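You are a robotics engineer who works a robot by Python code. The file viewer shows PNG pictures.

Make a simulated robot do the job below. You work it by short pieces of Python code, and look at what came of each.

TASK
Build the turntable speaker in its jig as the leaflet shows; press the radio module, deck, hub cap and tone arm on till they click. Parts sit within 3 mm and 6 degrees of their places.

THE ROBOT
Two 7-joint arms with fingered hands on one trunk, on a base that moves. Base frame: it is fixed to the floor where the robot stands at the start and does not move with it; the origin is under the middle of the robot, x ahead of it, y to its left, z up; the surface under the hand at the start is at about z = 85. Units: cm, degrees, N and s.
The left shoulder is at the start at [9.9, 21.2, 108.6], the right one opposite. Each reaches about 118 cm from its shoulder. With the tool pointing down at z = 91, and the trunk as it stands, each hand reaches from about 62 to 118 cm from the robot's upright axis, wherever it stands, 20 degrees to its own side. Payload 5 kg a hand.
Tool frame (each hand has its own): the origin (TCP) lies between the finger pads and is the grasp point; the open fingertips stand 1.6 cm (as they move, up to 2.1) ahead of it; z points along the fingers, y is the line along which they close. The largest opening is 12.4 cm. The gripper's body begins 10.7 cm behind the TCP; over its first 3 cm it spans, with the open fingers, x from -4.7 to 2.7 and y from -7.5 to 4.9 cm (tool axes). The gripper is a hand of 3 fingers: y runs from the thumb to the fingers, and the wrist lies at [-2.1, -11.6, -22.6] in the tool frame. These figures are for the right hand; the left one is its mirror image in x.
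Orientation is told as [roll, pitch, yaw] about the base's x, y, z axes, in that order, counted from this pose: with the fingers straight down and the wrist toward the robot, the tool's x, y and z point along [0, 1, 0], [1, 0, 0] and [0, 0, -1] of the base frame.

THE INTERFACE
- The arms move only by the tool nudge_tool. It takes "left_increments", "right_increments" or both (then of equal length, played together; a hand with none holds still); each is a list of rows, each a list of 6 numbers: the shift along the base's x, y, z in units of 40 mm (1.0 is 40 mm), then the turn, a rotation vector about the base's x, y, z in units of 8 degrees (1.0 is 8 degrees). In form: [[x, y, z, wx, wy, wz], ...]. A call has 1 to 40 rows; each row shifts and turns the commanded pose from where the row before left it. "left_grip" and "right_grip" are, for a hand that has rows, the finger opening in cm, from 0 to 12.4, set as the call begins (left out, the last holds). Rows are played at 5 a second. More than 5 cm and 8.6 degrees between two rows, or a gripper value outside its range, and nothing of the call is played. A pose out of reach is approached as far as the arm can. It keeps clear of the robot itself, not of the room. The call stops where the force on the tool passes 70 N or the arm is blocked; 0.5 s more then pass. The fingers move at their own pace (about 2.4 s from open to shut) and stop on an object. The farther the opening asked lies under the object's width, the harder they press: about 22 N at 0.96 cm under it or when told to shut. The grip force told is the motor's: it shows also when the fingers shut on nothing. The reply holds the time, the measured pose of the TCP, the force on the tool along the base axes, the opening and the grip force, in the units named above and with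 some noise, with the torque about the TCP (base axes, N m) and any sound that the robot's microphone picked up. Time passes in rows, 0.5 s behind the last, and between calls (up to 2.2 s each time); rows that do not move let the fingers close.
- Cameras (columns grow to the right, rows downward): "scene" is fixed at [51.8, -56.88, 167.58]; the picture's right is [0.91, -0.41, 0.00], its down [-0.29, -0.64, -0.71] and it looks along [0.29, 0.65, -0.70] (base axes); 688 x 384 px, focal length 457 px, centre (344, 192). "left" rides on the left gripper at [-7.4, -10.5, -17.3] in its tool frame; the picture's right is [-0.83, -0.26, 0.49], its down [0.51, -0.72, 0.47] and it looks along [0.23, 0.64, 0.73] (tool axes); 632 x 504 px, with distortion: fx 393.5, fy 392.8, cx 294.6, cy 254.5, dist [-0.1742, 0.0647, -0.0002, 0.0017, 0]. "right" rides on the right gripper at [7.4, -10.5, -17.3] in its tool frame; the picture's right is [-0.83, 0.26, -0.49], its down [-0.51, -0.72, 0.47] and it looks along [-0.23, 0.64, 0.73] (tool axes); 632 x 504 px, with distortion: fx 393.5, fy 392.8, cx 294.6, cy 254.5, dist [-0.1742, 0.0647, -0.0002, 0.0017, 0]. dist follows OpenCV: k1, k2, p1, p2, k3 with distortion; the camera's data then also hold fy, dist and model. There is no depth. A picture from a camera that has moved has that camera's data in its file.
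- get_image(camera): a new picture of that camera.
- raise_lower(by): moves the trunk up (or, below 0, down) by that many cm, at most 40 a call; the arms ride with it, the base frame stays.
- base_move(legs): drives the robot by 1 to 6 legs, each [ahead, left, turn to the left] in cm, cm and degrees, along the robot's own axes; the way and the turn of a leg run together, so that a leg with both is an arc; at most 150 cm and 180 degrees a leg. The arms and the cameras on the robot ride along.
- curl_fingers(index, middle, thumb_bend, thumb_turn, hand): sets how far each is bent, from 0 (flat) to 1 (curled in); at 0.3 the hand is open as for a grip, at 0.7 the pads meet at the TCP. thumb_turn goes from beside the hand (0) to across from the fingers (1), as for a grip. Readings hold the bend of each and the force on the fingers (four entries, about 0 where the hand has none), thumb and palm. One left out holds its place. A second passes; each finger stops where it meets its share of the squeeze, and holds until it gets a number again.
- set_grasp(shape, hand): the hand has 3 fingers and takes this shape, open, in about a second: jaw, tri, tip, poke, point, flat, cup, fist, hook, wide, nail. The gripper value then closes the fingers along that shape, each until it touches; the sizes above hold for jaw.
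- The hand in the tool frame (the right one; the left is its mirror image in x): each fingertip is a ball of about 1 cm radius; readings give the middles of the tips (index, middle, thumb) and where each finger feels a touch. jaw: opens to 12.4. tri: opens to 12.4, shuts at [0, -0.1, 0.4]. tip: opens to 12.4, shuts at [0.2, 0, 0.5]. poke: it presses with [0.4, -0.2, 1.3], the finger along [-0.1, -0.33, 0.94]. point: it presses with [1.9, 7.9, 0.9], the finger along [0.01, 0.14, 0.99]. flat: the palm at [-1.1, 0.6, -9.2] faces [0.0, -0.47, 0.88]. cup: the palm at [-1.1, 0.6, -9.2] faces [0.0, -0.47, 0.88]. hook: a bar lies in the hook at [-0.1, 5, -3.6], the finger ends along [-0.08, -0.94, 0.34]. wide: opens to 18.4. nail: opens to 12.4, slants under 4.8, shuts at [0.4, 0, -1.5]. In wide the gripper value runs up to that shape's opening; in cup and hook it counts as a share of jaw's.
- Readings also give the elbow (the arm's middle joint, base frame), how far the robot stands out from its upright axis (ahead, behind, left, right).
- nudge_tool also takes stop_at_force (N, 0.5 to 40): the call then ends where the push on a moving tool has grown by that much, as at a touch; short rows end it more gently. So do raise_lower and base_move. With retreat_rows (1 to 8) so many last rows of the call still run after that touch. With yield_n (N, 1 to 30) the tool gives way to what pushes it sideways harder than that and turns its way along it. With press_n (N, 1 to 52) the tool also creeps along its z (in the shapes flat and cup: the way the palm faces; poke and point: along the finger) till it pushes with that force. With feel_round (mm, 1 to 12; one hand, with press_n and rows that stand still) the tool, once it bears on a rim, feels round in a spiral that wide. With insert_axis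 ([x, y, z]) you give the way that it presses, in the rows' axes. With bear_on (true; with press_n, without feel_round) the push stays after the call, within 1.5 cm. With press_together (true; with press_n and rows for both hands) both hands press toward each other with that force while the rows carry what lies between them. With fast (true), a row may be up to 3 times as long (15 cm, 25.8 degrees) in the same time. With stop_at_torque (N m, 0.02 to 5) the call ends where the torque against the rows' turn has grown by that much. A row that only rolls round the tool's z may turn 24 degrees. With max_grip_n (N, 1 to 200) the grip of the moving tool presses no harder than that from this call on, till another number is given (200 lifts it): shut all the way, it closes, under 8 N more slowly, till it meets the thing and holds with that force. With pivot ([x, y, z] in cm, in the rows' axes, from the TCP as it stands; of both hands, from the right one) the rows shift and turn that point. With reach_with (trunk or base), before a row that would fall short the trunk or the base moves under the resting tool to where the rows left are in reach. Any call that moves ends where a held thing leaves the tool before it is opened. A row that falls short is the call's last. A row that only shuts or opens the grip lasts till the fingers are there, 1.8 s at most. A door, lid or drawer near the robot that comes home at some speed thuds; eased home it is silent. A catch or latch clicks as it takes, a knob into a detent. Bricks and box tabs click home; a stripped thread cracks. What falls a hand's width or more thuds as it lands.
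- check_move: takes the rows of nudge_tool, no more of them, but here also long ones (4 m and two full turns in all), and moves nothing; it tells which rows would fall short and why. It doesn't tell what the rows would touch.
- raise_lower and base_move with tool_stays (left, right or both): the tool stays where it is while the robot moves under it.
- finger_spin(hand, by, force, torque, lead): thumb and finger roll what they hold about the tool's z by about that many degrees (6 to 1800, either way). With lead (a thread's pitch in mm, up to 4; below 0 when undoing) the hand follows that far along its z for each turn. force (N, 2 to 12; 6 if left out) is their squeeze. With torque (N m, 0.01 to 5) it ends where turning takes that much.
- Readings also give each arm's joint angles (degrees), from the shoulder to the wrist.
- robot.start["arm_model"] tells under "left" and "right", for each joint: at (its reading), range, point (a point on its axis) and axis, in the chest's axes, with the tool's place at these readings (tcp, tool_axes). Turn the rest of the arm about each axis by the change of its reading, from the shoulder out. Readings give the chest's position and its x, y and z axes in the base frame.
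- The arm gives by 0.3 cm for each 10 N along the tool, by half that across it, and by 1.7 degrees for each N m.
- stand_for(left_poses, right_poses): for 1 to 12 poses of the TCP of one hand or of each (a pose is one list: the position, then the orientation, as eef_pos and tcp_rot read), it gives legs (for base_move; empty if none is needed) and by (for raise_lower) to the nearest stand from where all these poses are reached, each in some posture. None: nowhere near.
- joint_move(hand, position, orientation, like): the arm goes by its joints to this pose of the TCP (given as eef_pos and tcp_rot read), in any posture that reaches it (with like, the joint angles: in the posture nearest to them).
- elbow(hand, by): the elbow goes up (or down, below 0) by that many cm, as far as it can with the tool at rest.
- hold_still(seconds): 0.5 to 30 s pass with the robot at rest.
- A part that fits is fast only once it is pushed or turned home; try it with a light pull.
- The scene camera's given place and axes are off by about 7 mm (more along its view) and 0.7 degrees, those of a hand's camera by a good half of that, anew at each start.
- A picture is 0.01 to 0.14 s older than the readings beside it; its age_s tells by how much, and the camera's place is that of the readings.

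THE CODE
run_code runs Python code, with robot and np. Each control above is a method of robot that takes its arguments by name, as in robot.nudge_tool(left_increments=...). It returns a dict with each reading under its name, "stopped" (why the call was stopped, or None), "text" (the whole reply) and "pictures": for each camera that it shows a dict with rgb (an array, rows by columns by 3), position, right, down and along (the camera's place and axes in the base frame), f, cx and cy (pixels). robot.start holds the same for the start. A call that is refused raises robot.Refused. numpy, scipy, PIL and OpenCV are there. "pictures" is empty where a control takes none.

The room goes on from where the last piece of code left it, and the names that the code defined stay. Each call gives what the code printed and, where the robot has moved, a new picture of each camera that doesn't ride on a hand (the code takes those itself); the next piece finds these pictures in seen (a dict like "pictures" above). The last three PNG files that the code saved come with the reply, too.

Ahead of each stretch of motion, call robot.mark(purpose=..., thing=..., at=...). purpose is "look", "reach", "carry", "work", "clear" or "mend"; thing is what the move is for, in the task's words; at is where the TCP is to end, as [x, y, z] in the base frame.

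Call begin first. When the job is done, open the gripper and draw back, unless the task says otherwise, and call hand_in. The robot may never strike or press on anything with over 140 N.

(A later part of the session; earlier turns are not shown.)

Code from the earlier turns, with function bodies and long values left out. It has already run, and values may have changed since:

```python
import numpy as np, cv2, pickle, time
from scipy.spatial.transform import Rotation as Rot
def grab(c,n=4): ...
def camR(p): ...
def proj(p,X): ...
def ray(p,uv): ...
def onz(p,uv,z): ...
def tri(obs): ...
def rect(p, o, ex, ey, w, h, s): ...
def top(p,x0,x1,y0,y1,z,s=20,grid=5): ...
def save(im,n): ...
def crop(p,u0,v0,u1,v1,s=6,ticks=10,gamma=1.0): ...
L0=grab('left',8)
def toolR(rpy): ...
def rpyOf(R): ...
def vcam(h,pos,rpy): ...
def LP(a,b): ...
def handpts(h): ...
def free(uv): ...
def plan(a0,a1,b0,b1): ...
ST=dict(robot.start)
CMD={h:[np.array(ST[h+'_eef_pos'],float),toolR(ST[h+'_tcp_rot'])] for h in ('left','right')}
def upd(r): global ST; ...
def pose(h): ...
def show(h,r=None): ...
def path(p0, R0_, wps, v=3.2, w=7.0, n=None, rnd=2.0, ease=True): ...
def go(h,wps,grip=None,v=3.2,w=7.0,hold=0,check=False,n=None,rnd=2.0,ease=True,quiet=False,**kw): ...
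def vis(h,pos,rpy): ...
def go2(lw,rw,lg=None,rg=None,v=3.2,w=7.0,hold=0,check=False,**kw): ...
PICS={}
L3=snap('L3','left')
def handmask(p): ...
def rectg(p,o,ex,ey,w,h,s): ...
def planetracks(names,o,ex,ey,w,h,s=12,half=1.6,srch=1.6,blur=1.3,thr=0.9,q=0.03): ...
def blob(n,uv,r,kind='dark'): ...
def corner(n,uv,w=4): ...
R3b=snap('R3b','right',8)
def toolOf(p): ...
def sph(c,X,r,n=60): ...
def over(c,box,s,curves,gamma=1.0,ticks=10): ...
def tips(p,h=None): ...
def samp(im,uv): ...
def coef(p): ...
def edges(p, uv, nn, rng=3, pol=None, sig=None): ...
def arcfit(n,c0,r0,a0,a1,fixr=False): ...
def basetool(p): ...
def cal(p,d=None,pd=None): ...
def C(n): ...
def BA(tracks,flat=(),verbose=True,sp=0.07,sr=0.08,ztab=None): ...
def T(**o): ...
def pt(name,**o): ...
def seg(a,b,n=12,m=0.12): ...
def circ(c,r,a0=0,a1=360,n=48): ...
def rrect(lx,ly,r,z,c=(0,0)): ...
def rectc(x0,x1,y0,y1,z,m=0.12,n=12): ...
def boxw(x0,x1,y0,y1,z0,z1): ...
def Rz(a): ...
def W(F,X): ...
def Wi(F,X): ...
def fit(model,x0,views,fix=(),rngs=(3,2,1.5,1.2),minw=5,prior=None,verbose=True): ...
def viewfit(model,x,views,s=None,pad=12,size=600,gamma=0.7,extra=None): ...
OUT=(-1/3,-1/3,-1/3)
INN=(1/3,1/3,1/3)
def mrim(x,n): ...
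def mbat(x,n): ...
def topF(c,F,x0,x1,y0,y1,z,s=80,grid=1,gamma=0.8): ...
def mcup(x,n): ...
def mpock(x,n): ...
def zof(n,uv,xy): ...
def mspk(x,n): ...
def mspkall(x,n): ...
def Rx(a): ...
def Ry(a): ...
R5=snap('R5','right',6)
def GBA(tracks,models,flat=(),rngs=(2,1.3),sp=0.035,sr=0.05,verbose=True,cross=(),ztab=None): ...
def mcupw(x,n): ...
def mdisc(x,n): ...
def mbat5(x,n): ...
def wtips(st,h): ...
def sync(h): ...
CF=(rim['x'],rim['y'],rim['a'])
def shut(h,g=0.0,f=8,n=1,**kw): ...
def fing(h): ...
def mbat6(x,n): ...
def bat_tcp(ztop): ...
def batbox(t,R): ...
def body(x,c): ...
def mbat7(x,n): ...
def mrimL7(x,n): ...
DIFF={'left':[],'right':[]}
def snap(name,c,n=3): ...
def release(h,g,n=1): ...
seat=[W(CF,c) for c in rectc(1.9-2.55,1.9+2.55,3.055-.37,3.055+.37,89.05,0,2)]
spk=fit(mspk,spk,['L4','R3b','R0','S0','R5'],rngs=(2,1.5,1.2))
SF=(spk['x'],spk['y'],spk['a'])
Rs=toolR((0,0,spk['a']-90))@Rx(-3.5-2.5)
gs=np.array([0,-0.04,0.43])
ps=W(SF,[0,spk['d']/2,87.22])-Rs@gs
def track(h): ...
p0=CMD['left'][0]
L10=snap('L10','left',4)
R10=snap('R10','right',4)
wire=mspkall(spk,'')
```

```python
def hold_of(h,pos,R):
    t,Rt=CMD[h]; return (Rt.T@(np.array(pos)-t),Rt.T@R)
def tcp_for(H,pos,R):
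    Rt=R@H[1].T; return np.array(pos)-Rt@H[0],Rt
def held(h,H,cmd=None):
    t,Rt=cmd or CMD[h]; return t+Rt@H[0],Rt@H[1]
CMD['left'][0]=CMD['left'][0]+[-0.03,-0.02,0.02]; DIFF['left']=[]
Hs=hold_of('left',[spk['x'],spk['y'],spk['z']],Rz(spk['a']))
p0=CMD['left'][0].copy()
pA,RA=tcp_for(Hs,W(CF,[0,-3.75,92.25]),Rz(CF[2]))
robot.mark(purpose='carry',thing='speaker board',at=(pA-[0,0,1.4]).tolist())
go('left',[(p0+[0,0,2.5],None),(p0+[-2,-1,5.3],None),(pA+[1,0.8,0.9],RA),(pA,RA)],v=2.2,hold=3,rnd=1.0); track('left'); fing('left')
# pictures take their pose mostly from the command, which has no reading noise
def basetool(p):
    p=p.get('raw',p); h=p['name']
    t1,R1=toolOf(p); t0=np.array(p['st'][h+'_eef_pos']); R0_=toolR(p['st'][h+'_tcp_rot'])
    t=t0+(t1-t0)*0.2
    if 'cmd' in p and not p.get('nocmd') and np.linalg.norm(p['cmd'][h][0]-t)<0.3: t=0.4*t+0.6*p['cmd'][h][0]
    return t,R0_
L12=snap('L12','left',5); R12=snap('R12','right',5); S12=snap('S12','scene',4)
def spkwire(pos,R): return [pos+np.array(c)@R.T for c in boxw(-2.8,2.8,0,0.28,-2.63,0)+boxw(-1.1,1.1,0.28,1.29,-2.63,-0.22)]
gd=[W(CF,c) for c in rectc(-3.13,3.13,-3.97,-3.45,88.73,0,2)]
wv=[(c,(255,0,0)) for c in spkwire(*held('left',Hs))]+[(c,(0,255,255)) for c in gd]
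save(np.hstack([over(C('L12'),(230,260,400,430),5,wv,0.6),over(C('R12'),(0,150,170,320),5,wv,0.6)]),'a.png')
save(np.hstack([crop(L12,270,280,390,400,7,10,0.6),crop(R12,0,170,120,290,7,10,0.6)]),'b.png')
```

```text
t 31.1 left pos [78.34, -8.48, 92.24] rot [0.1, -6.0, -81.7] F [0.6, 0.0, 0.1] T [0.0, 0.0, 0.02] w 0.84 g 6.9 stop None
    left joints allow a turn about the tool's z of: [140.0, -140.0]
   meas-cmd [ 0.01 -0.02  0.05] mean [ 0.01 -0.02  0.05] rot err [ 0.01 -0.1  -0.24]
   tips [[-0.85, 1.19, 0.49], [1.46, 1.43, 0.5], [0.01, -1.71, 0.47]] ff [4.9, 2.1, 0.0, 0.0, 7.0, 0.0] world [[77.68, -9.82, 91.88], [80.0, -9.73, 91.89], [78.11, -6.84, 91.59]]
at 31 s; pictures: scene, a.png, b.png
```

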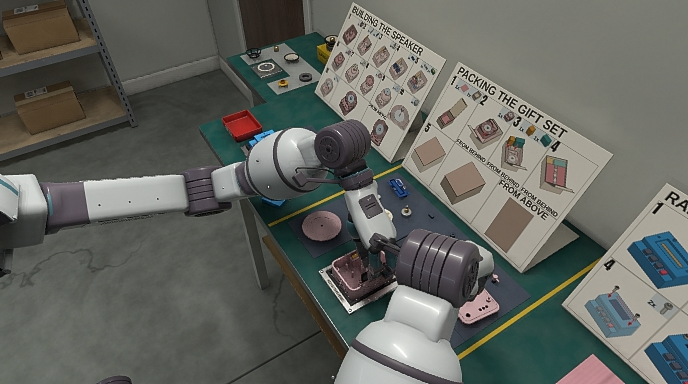

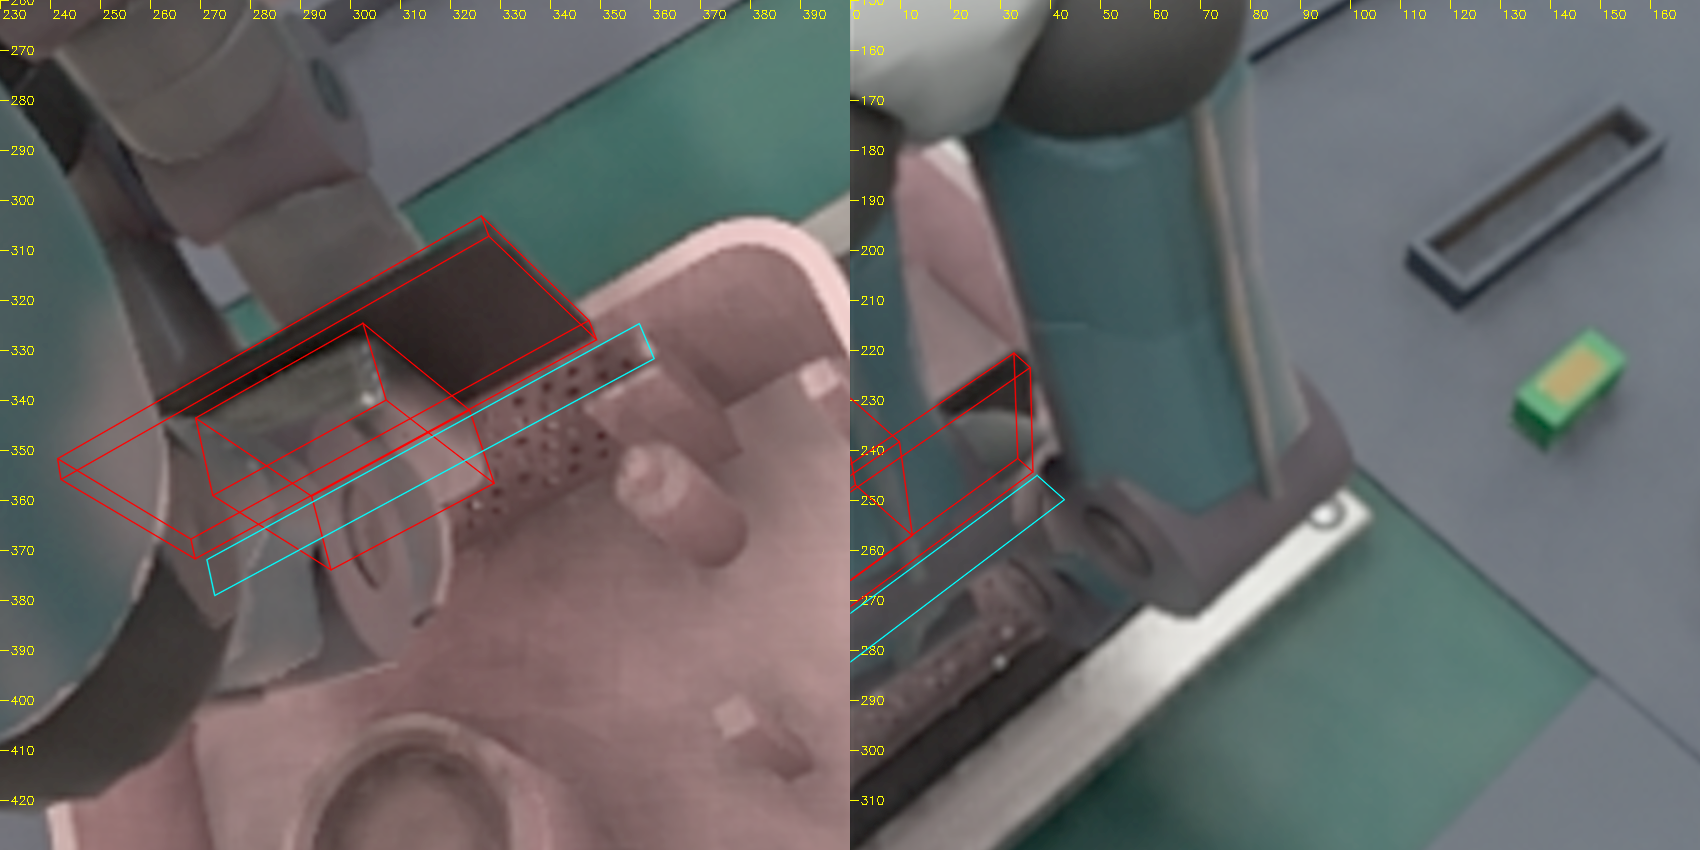

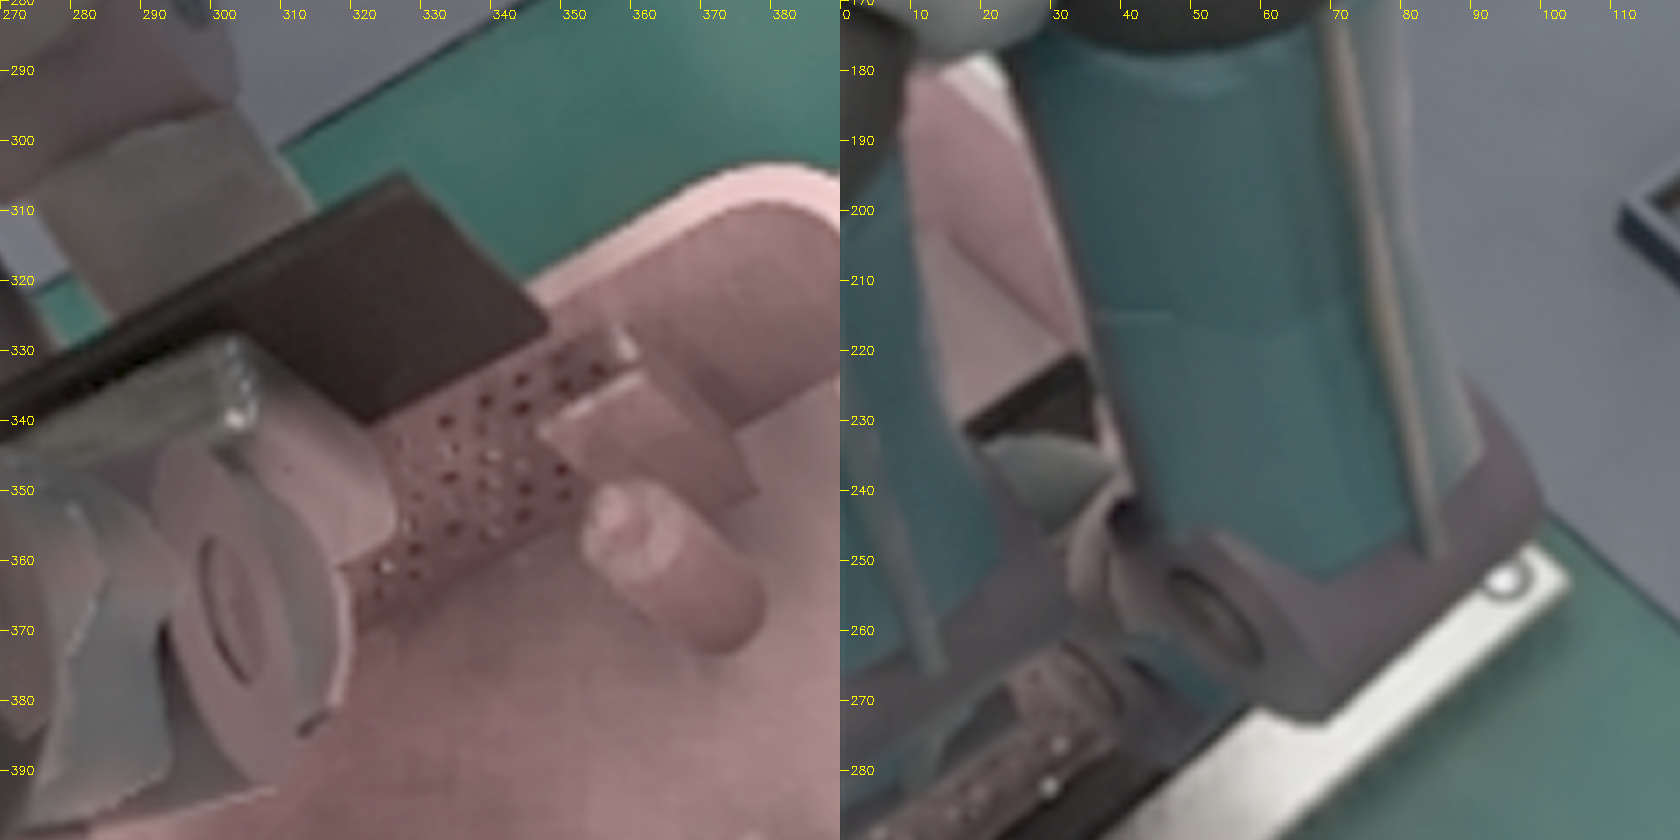

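```python
pB,_=tcp_for(Hs,W(CF,[0,-3.80,91.6]),Rz(CF[2])); pC,_=tcp_for(Hs,W(CF,[0,-3.84,90.70]),Rz(CF[2]))
robot.mark(purpose='carry',thing='speaker board',at=pC.tolist())
go('left',[(pB,RA),(pC,RA)],v=0.3,stop_at_force=2.5,hold=2,rnd=0.1); fing('left')
L13=snap('L13','left',5); R13=snap('R13','right',5)
wv=[(c,(255,0,0)) for c in spkwire(*held('left',Hs))]
save(np.hstack([over(C('L13'),(270,280,390,400),7,wv,0.6),crop(L13,270,280,390,400,7,10,0.6)]),'a.png')
print(Wi(CF,held('left',Hs)[0]))
```

```text
t 33.2 left pos [78.33, -8.48, 90.71] rot [0.1, -6.1, -81.6] F [-0.1, 0.2, -0.1] T [0.01, 0.01, 0.05] w 0.84 g 6.6 stop None
    left joints allow a turn about the tool's z of: [140.0, -150.0]
   tips [[-0.85, 1.19, 0.49], [1.46, 1.43, 0.5], [0.01, -1.71, 0.47]] ff [5.2, 2.1, 0.0, 0.0, 7.0, 0.0] world [[77.67, -9.83, 90.35], [79.99, -9.73, 90.37], [78.1, -6.85, 90.06]]
[-0.   -3.84 90.7 ]
at 33 s; pictures: scene, a.png
```

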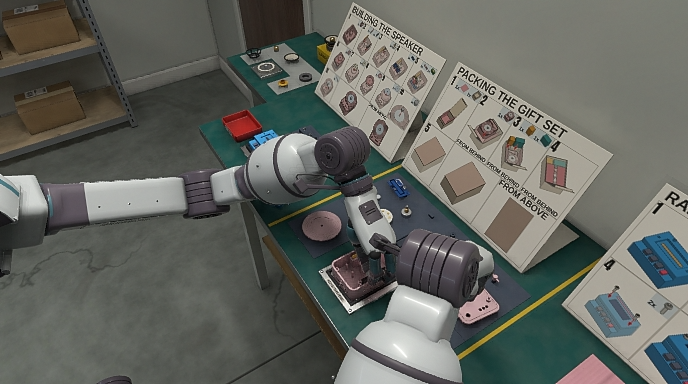

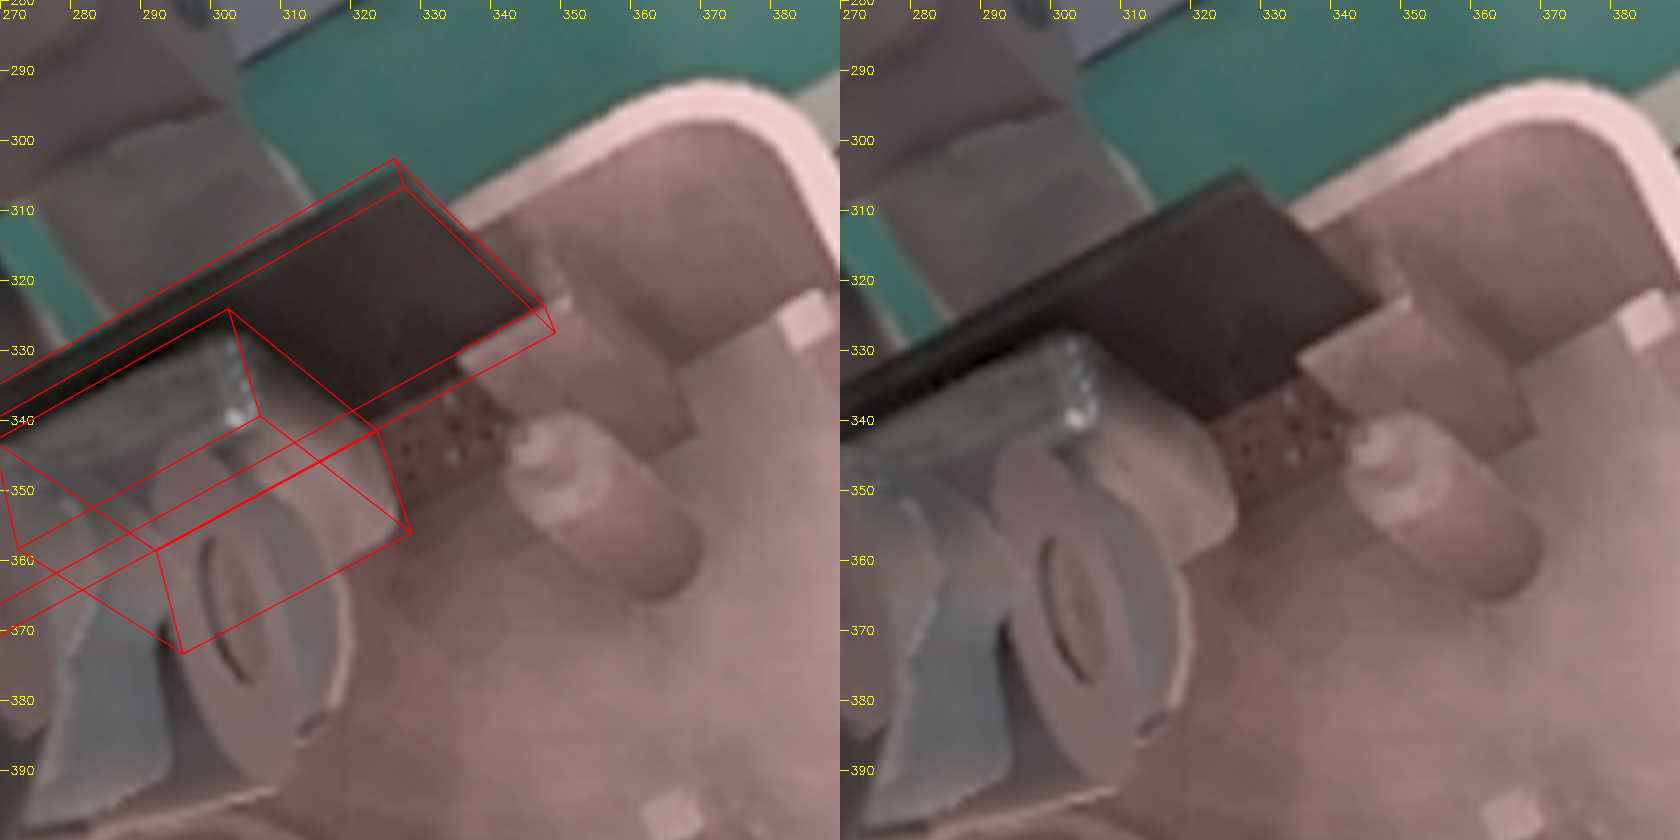

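```python
robot.mark(purpose='clear',thing='speaker board',at=(CMD['left'][0]+[0,0,3]).tolist())
release('left',2.6)
L14=snap('L14','left',5); S14=snap('S14','scene',4)
wv=[(c,(255,0,0)) for c in spkwire(W(CF,[0,-3.92,88.7]),Rz(CF[2]))]
save(np.hstack([over(C('L14'),(270,280,390,400),7,wv,0.6),crop(L14,270,280,390,400,7,10,0.6)]),'a.png')
# the next parts: motor and main board
save(np.hstack([crop(L3,515,210,575,270,10,10,0.7),crop(R3b,47,55,107,115,10,10,0.7),crop(L0,530,130,590,190,10,10,0.7)]),'b.png')
save(np.hstack([crop(L3,375,220,485,330,8,10,0.7),crop(R5,0,0,110,110,8,10,0.7)]),'c.png')
```

```text
t 34.6 left pos [78.33, -8.47, 90.72] rot [0.1, -6.1, -81.6] F [-0.2, 0.2, 0.5] T [-0.05, -0.01, -0.03] w 2.23 g 0.1 stop None
    left joints allow a turn about the tool's z of: [140.0, -150.0]
at 35 s; pictures: scene, a.png, b.png, c.png
```

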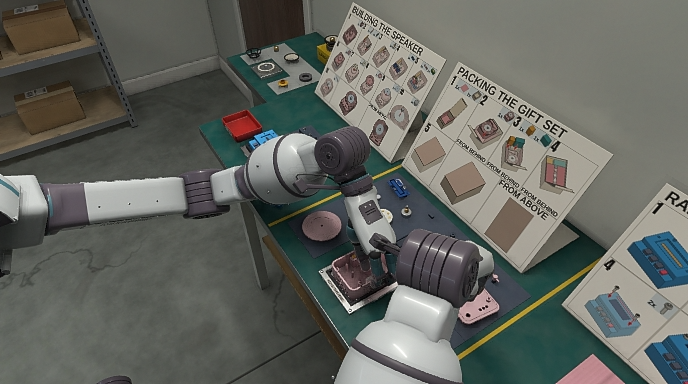

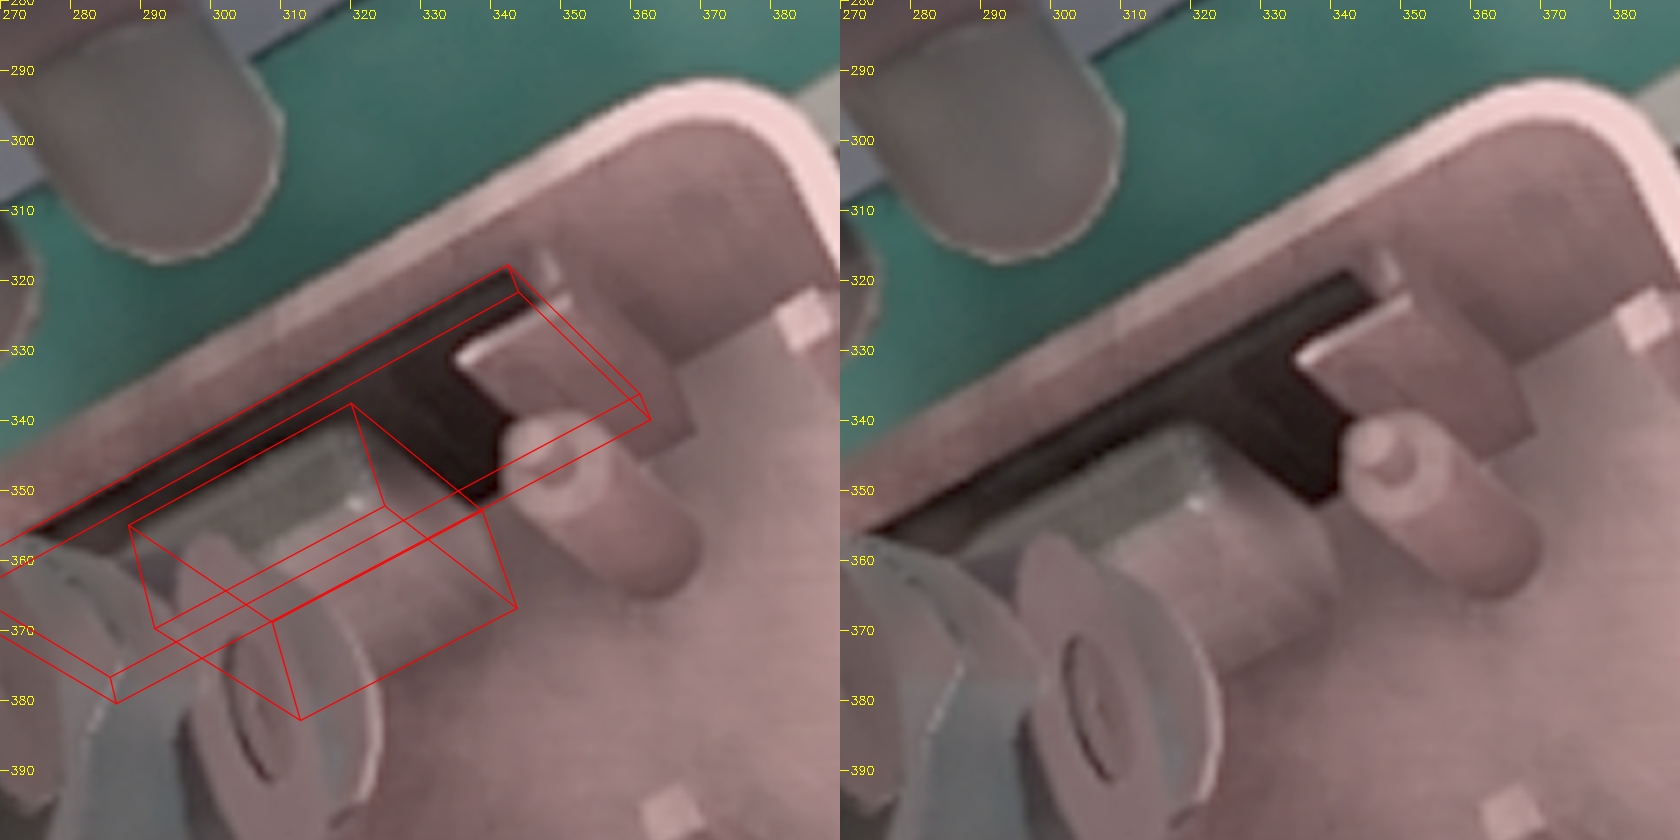

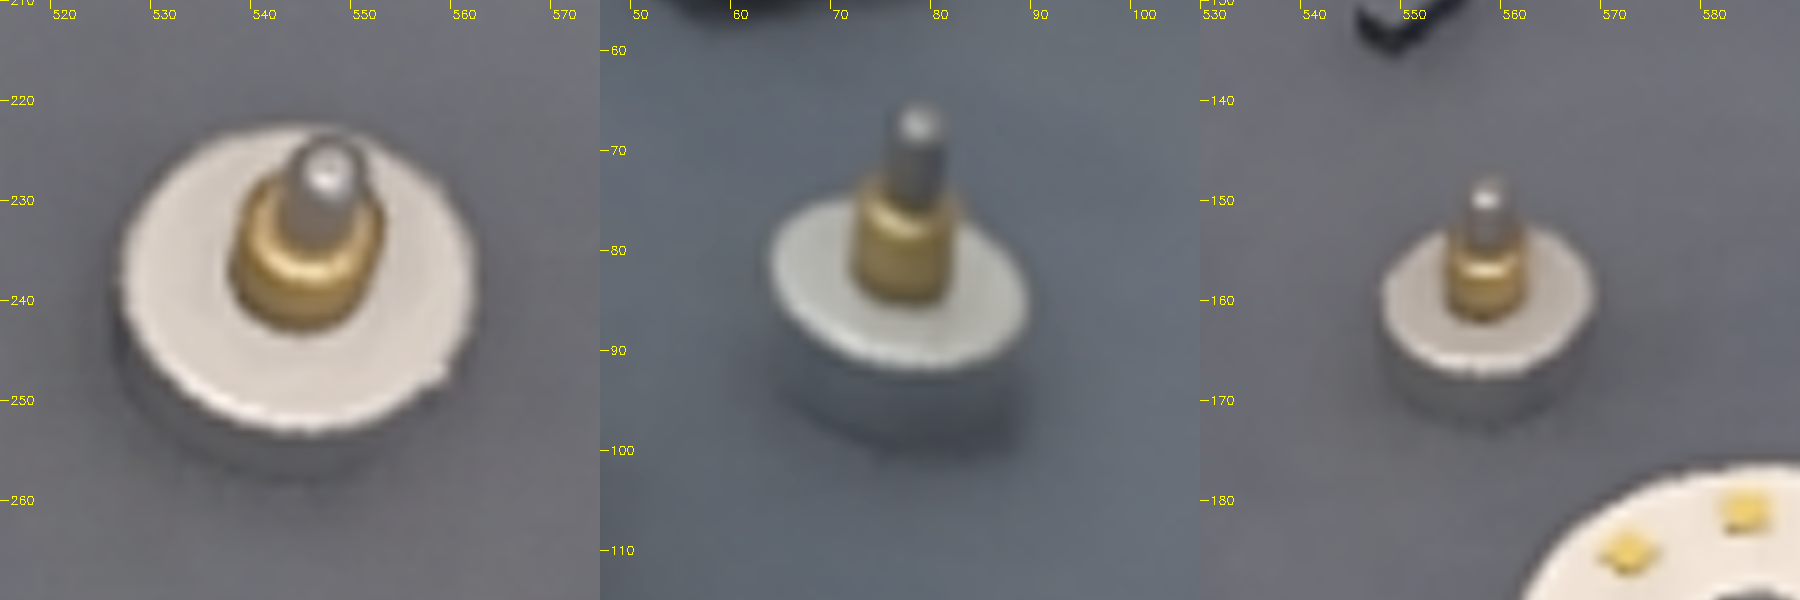

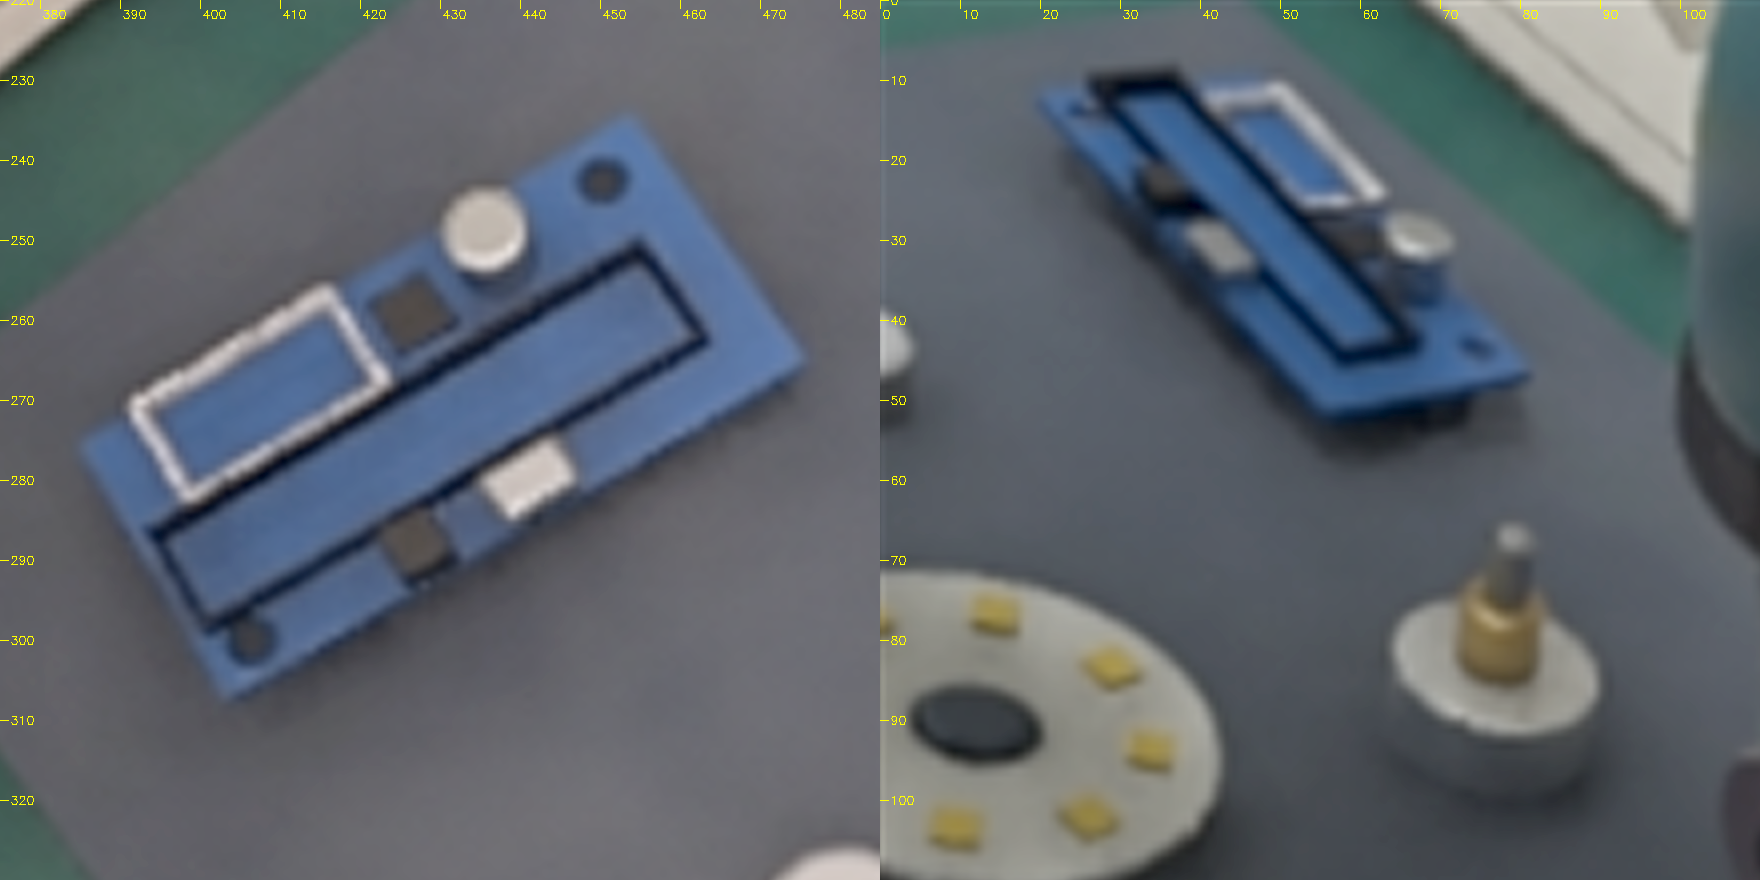

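```python
def cyl_sil(n,c,r,z0,z1,k=8):
    cam=C(n)['position']; d=np.array([c[0]-cam[0],c[1]-cam[1]]); d/=np.linalg.norm(d); s=np.array([-d[1],d[0]])
    return [seg((*(np.array(c[:2])+sg*r*s),z0),(*(np.array(c[:2])+sg*r*s),z1),k,0.05) for sg in (1,-1)]
def nearang(n,c):
    cam=C(n)['position']; return np.degrees(np.arctan2(cam[1]-c[1],cam[0]-c[0]))
CAMP={}
def camp(n):
    if n not in CAMP: CAMP[n]=C(n)['position']
    return CAMP[n]
def cyl_sil(n,c,r,z0,z1,k=8):
    cam=camp(n); d=np.array([c[0]-cam[0],c[1]-cam[1]]); d/=np.linalg.norm(d); s=np.array([-d[1],d[0]])
    return [seg((*(np.array(c[:2])+sg*r*s),z0),(*(np.array(c[:2])+sg*r*s),z1),k,0.05) for sg in (1,-1)]
def nearang(n,c):
    cam=camp(n); return np.degrees(np.arctan2(cam[1]-c[1],cam[0]-c[0]))
def mmot(x,n):
    c=(x['x'],x['y']); a=nearang(n,c)
    return [(circ((*c,x['z']),x['r'],a-140,a+140),OUT),(circ((*c,x['z']),x['rc'],a-70,a+70,16),INN),(circ((*c,x['z0']),x['r'],a-40,a+40,12),None)]
mot=fit(mmot,dict(x=95.19,y=6.55,z=86.35,r=1.2,rc=0.48,z0=85.15),['L3','L0','R3b','R0','R5'],minw=3)
def mmotall(x,n):
    c=(x['x'],x['y']); return [circ((*c,x['z']),x['r']),circ((*c,x['z0']),x['r']),circ((*c,x['z']),x['rc']),circ((*c,87.25),x['rc']),circ((*c,88.25),.25)]
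save(viewfit(mmotall,mot,['L3','R3b','L0']),'a.png')
h1=pt('hole far-right',L3=(450.3,242.4),R5=(74.7,43.3),L0=(502.4,168.7))
h2=pt('hole near-left',L3=(406.5,299.8),L0=(478,200.3),R5=(24.3,13.5))
cp=pt('cap top',L3=(435.7,248.7),R5=(67.3,29.6),L0=(494,170.7))
for k,o in dict(FR=dict(L3=(453.6,234),R5=(81.5,46)),NR=dict(L3=(476,265.3),R5=(55.5,51)),NL=dict(L3=(403.5,307.5),R5=(19,11.8))).items(): pt(k,**o)
pt('white FR',L3=(415.7,256.5),R5=(62.5,24)); pt('white FL',L3=(391.5,270.8),R5=(50,10.8)); pt('black NR',L3=(463.3,262.5),R5=(57.5,44.3)); pt('usb',L3=(441,279.7),R5=(42.5,30.8)); pt('chip',L3=(427,288),R5=(35.5,22.5))
BLU=(.7,0,-.7)
def mbrd(x,n):
    F=(x['x'],x['y'],x['a']); o=[(W(F,c),BLU) for c in rectc(-x['w']/2,x['w']/2,-x['l']/2,x['l']/2,x['z'])]
    return o
brd=fit(mbrd,dict(x=97.1,y=14.9,a=3,z=86.1,w=3.1,l=6.4),['L3','L0','R5'],rngs=(5,3,2,1.3))
BF=(brd['x'],brd['y'],brd['a'])
for k in (h1,h2,cp): print(Wi(BF,k))
save(topF(C('L3'),BF,-2.5,2.5,-4,4,brd['z']+0.0,180,0.5),'b.png')
```

```text
{'x': 95.188, 'y': 6.57, 'z': 86.321, 'r': 1.194, 'rc': 0.447, 'z0': 85.11} med 0.17 370
hole far-right [98.8  12.41 86.04] e 0.2
hole near-left [96.44 17.7  86.11] e 0.8
cap top [98.67 13.7  86.83] e 0.2
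FR [99.25 11.81 86.05] e 0.1
NR [96.13 11.78 86.03] e 0.0
NL [96.09 18.17 85.99] e 0.1
white FR [99.16 15.3  86.3 ] e 0.0
white FL [99.13 17.54 86.33] e 0.2
black NR [96.77 12.47 86.22] e 0.0
usb [96.43 14.61 86.33] e 0.1
chip [96.41 15.83 86.42] e 0.1
{'x': 97.629, 'y': 15.004, 'a': 0.5, 'z': 85.94, 'w': 3.022, 'l': 6.462} med 0.09 126
[ 1.15 -2.6  86.04]
[-1.17  2.71 86.11]
[ 1.02 -1.31 86.83]
at 35 s; pictures: a.png, b.png
```

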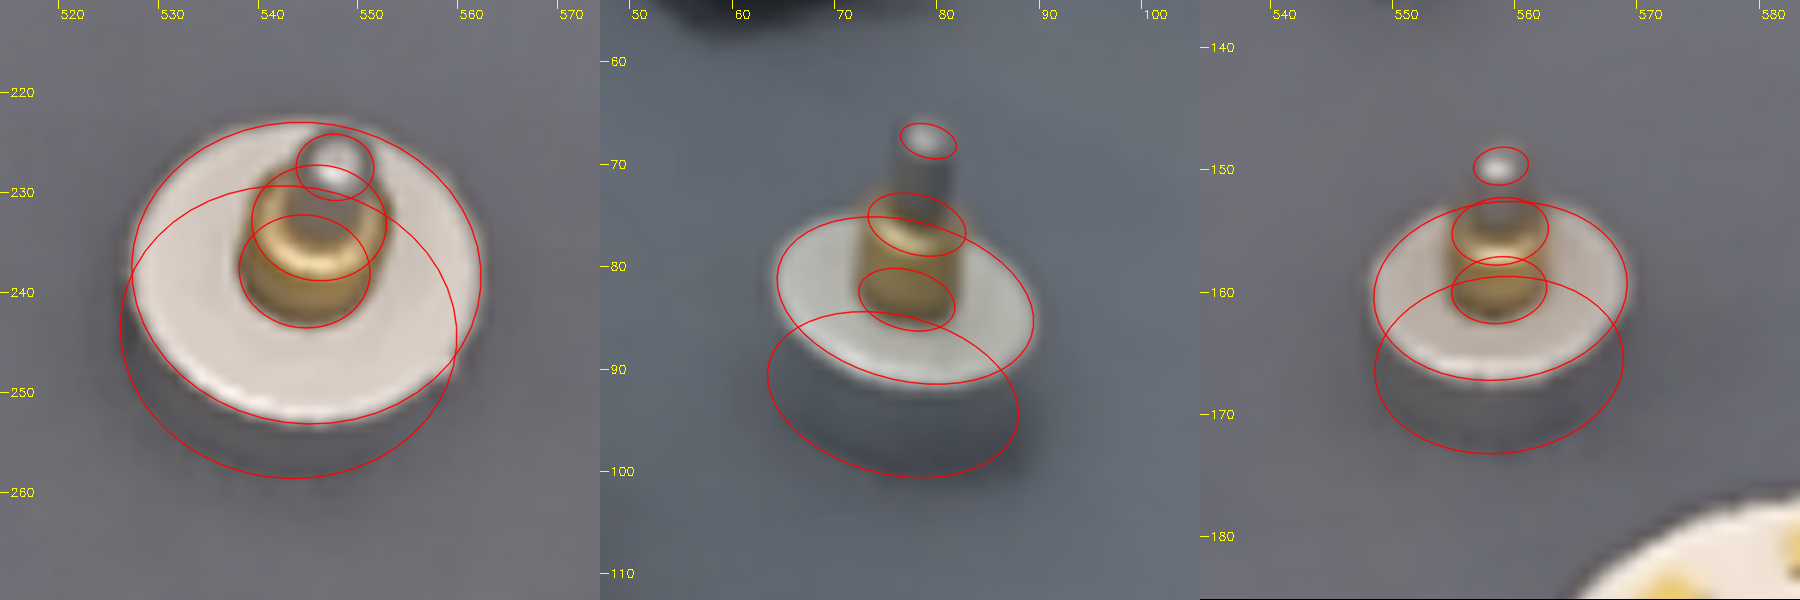

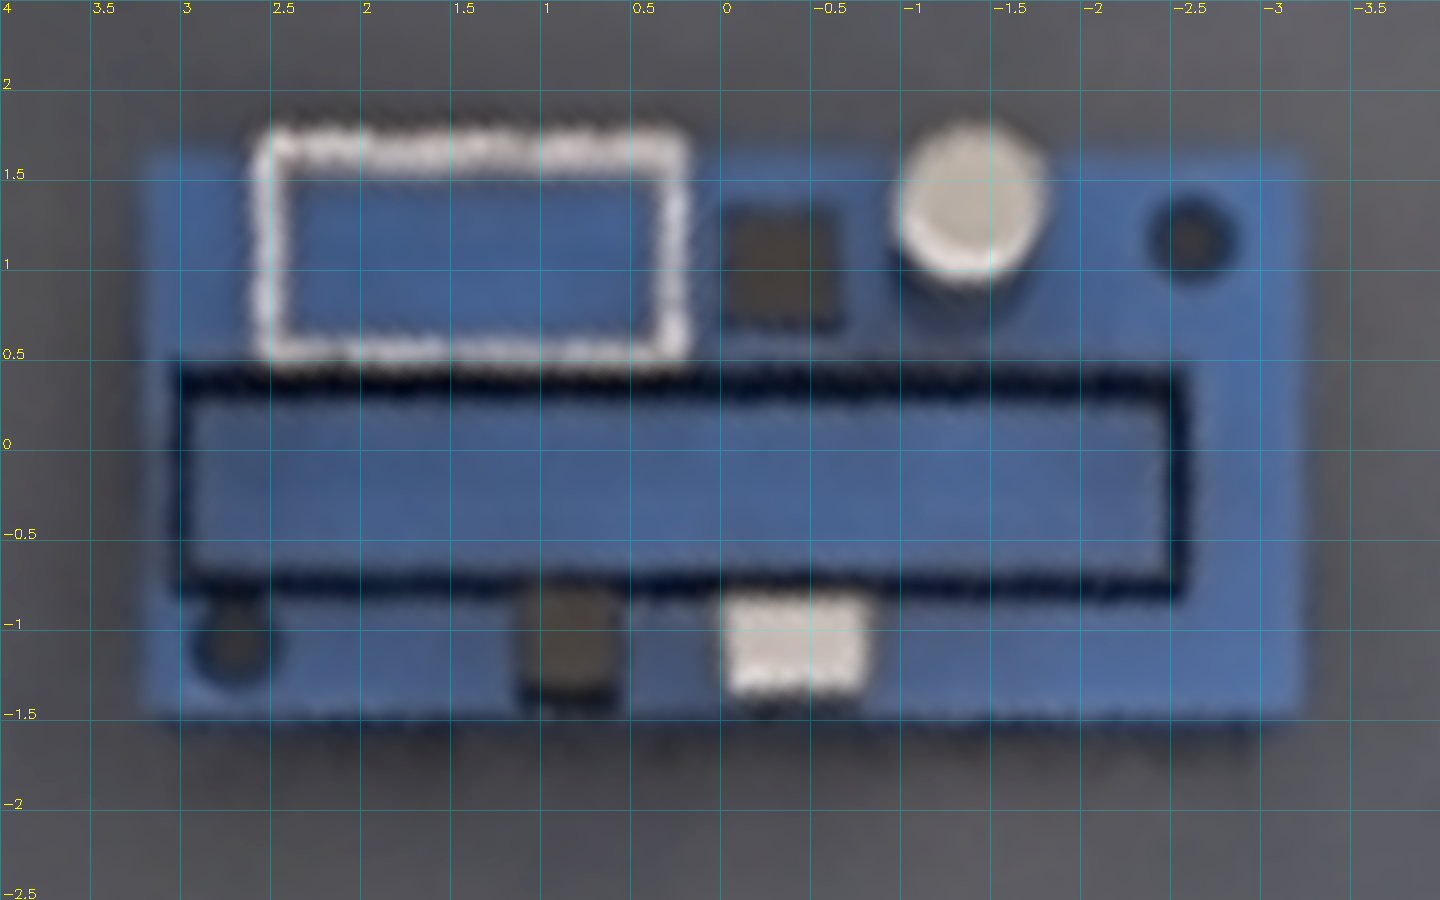

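```python
save(crop(L14,0,0,632,504,2,50),'a.png')
```

```text
at 35 s; pictures: a.png
```

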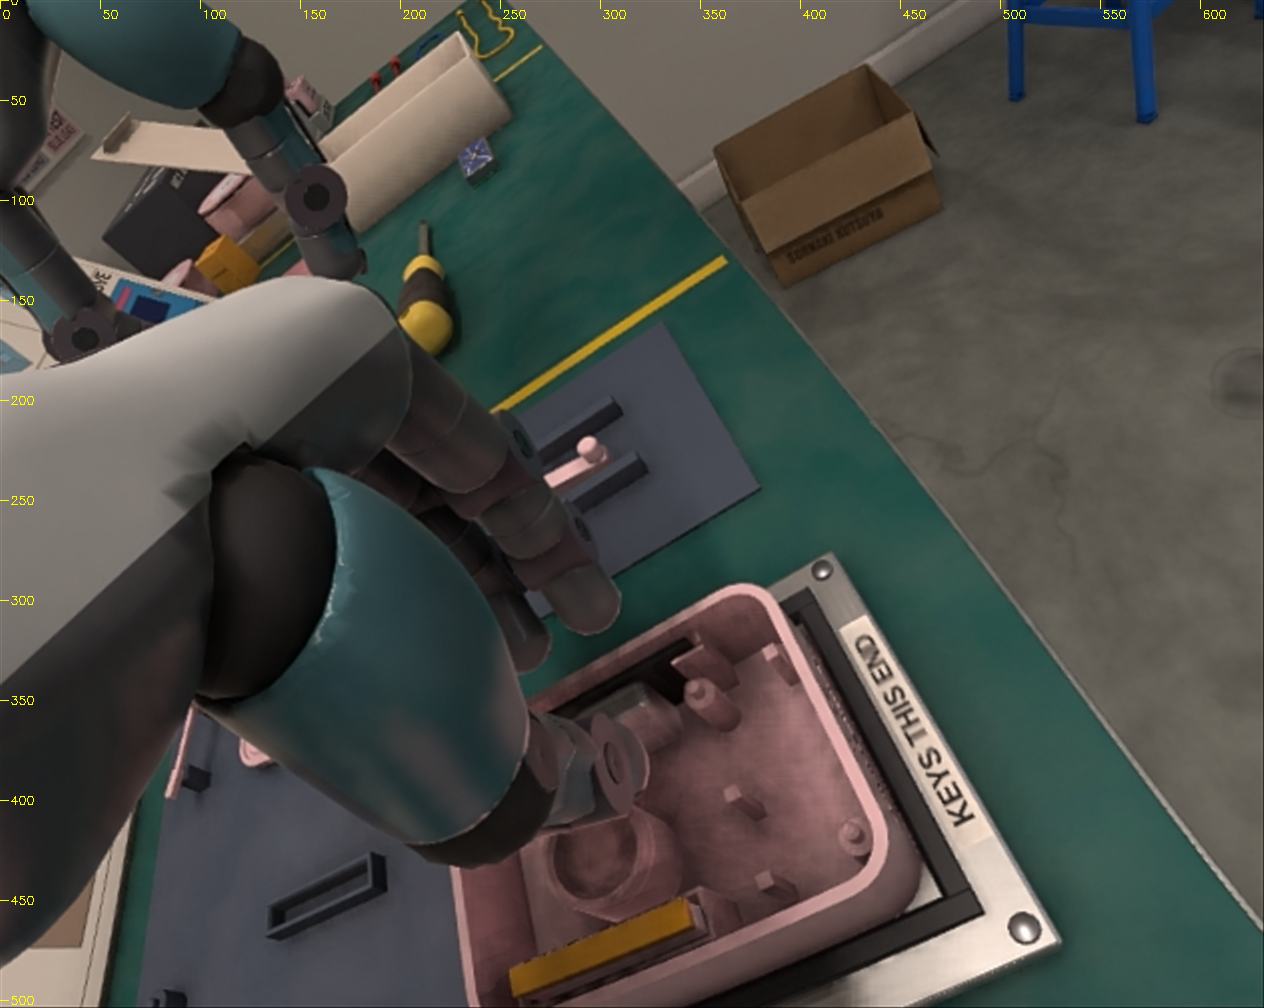

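```python
p0=CMD['left'][0].copy()
robot.mark(purpose='reach',thing='motor',at=[mot['x'],mot['y'],86])
go('left',[(p0+[0.5,0.3,2.2],None),((89,1.5,94),toolR((0,0,-40)))],rnd=1.0)
upd(robot.set_grasp(shape='nail',hand='left')); show('left'); fing('left'); print(ST['left_bend'])
Rm=toolR((0,0,-20))
go('left',[((mot['x'],mot['y'],90),Rm)],grip=3.4,v=1.2,w=3.5,hold=4,max_grip_n=20); track('left'); fing('left'); print(ST['left_bend'])
L15=snap('L15','left',5); R15=snap('R15','right',8); S15=snap('S15','scene',6)
save(crop(L15,0,0,632,504,2,50,0.7),'a.png')
save(np.hstack([over(C('R15'),(20,0,150,130),7,[(sph(C('R15'),X,0.95),(255,0,0)) for X in wtips(ST,'left')],0.6),over(C('S15'),(370,145,450,225),7*130/80,[(sph(C('S15'),X,0.95),(255,0,0)) for X in wtips(ST,'left')],0.6)]),'b.png')
```

```text
t 36.9 left pos [88.74, 1.61, 94.06] rot [-0.1, -0.4, -40.3] F [0.1, 0.3, 0.1] T [0.0, 0.0, 0.0] w 2.23 g 0.1 stop None
    left joints allow a turn about the tool's z of: [100.0, -170.0]
t 37.8 left pos [88.78, 1.61, 94.08] rot [-0.1, -0.4, -40.3] F [-0.3, 0.1, 0.4] T [0.02, -0.01, 0.01] w 11.07 g 0.2 stop None
   tips [[-0.15, 6.85, 0.36], [1.4, -0.42, -5.37], [0.01, -7.04, 0.3]] ff [0.0, 0.0, 0.0, 0.0, 0.0, 0.1] world [[93.91, -2.94, 93.77], [89.34, 2.98, 99.44], [83.42, 6.17, 93.73]]
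[0.32, 0.91, 0.34, 0.98]
t 40.8 left pos [95.01, 6.59, 90.0] rot [0.1, -0.1, -20.1] F [0.4, 0.0, 0.1] T [0.04, 0.02, 0.0] w 3.44 g 0.1 stop None
    left joints allow a turn about the tool's z of: [90.0, -70.0]
   meas-cmd [-0.18  0.02  0.  ] mean [-0.08  0.    0.02] rot err [ 0.06 -0.13 -0.1 ]
   tips [[-0.41, 2.63, -1.39], [1.3, -0.33, -5.77], [-0.28, -2.81, -1.55]] ff [0.0, 0.0, 0.0, 0.0, 0.1, 0.1] world [[97.34, 5.3, 91.39], [95.13, 7.92, 95.77], [92.27, 7.29, 91.54]]
[0.7, 0.93, 0.5, 1.0]
at 41 s; pictures: scene, a.png, b.png
```

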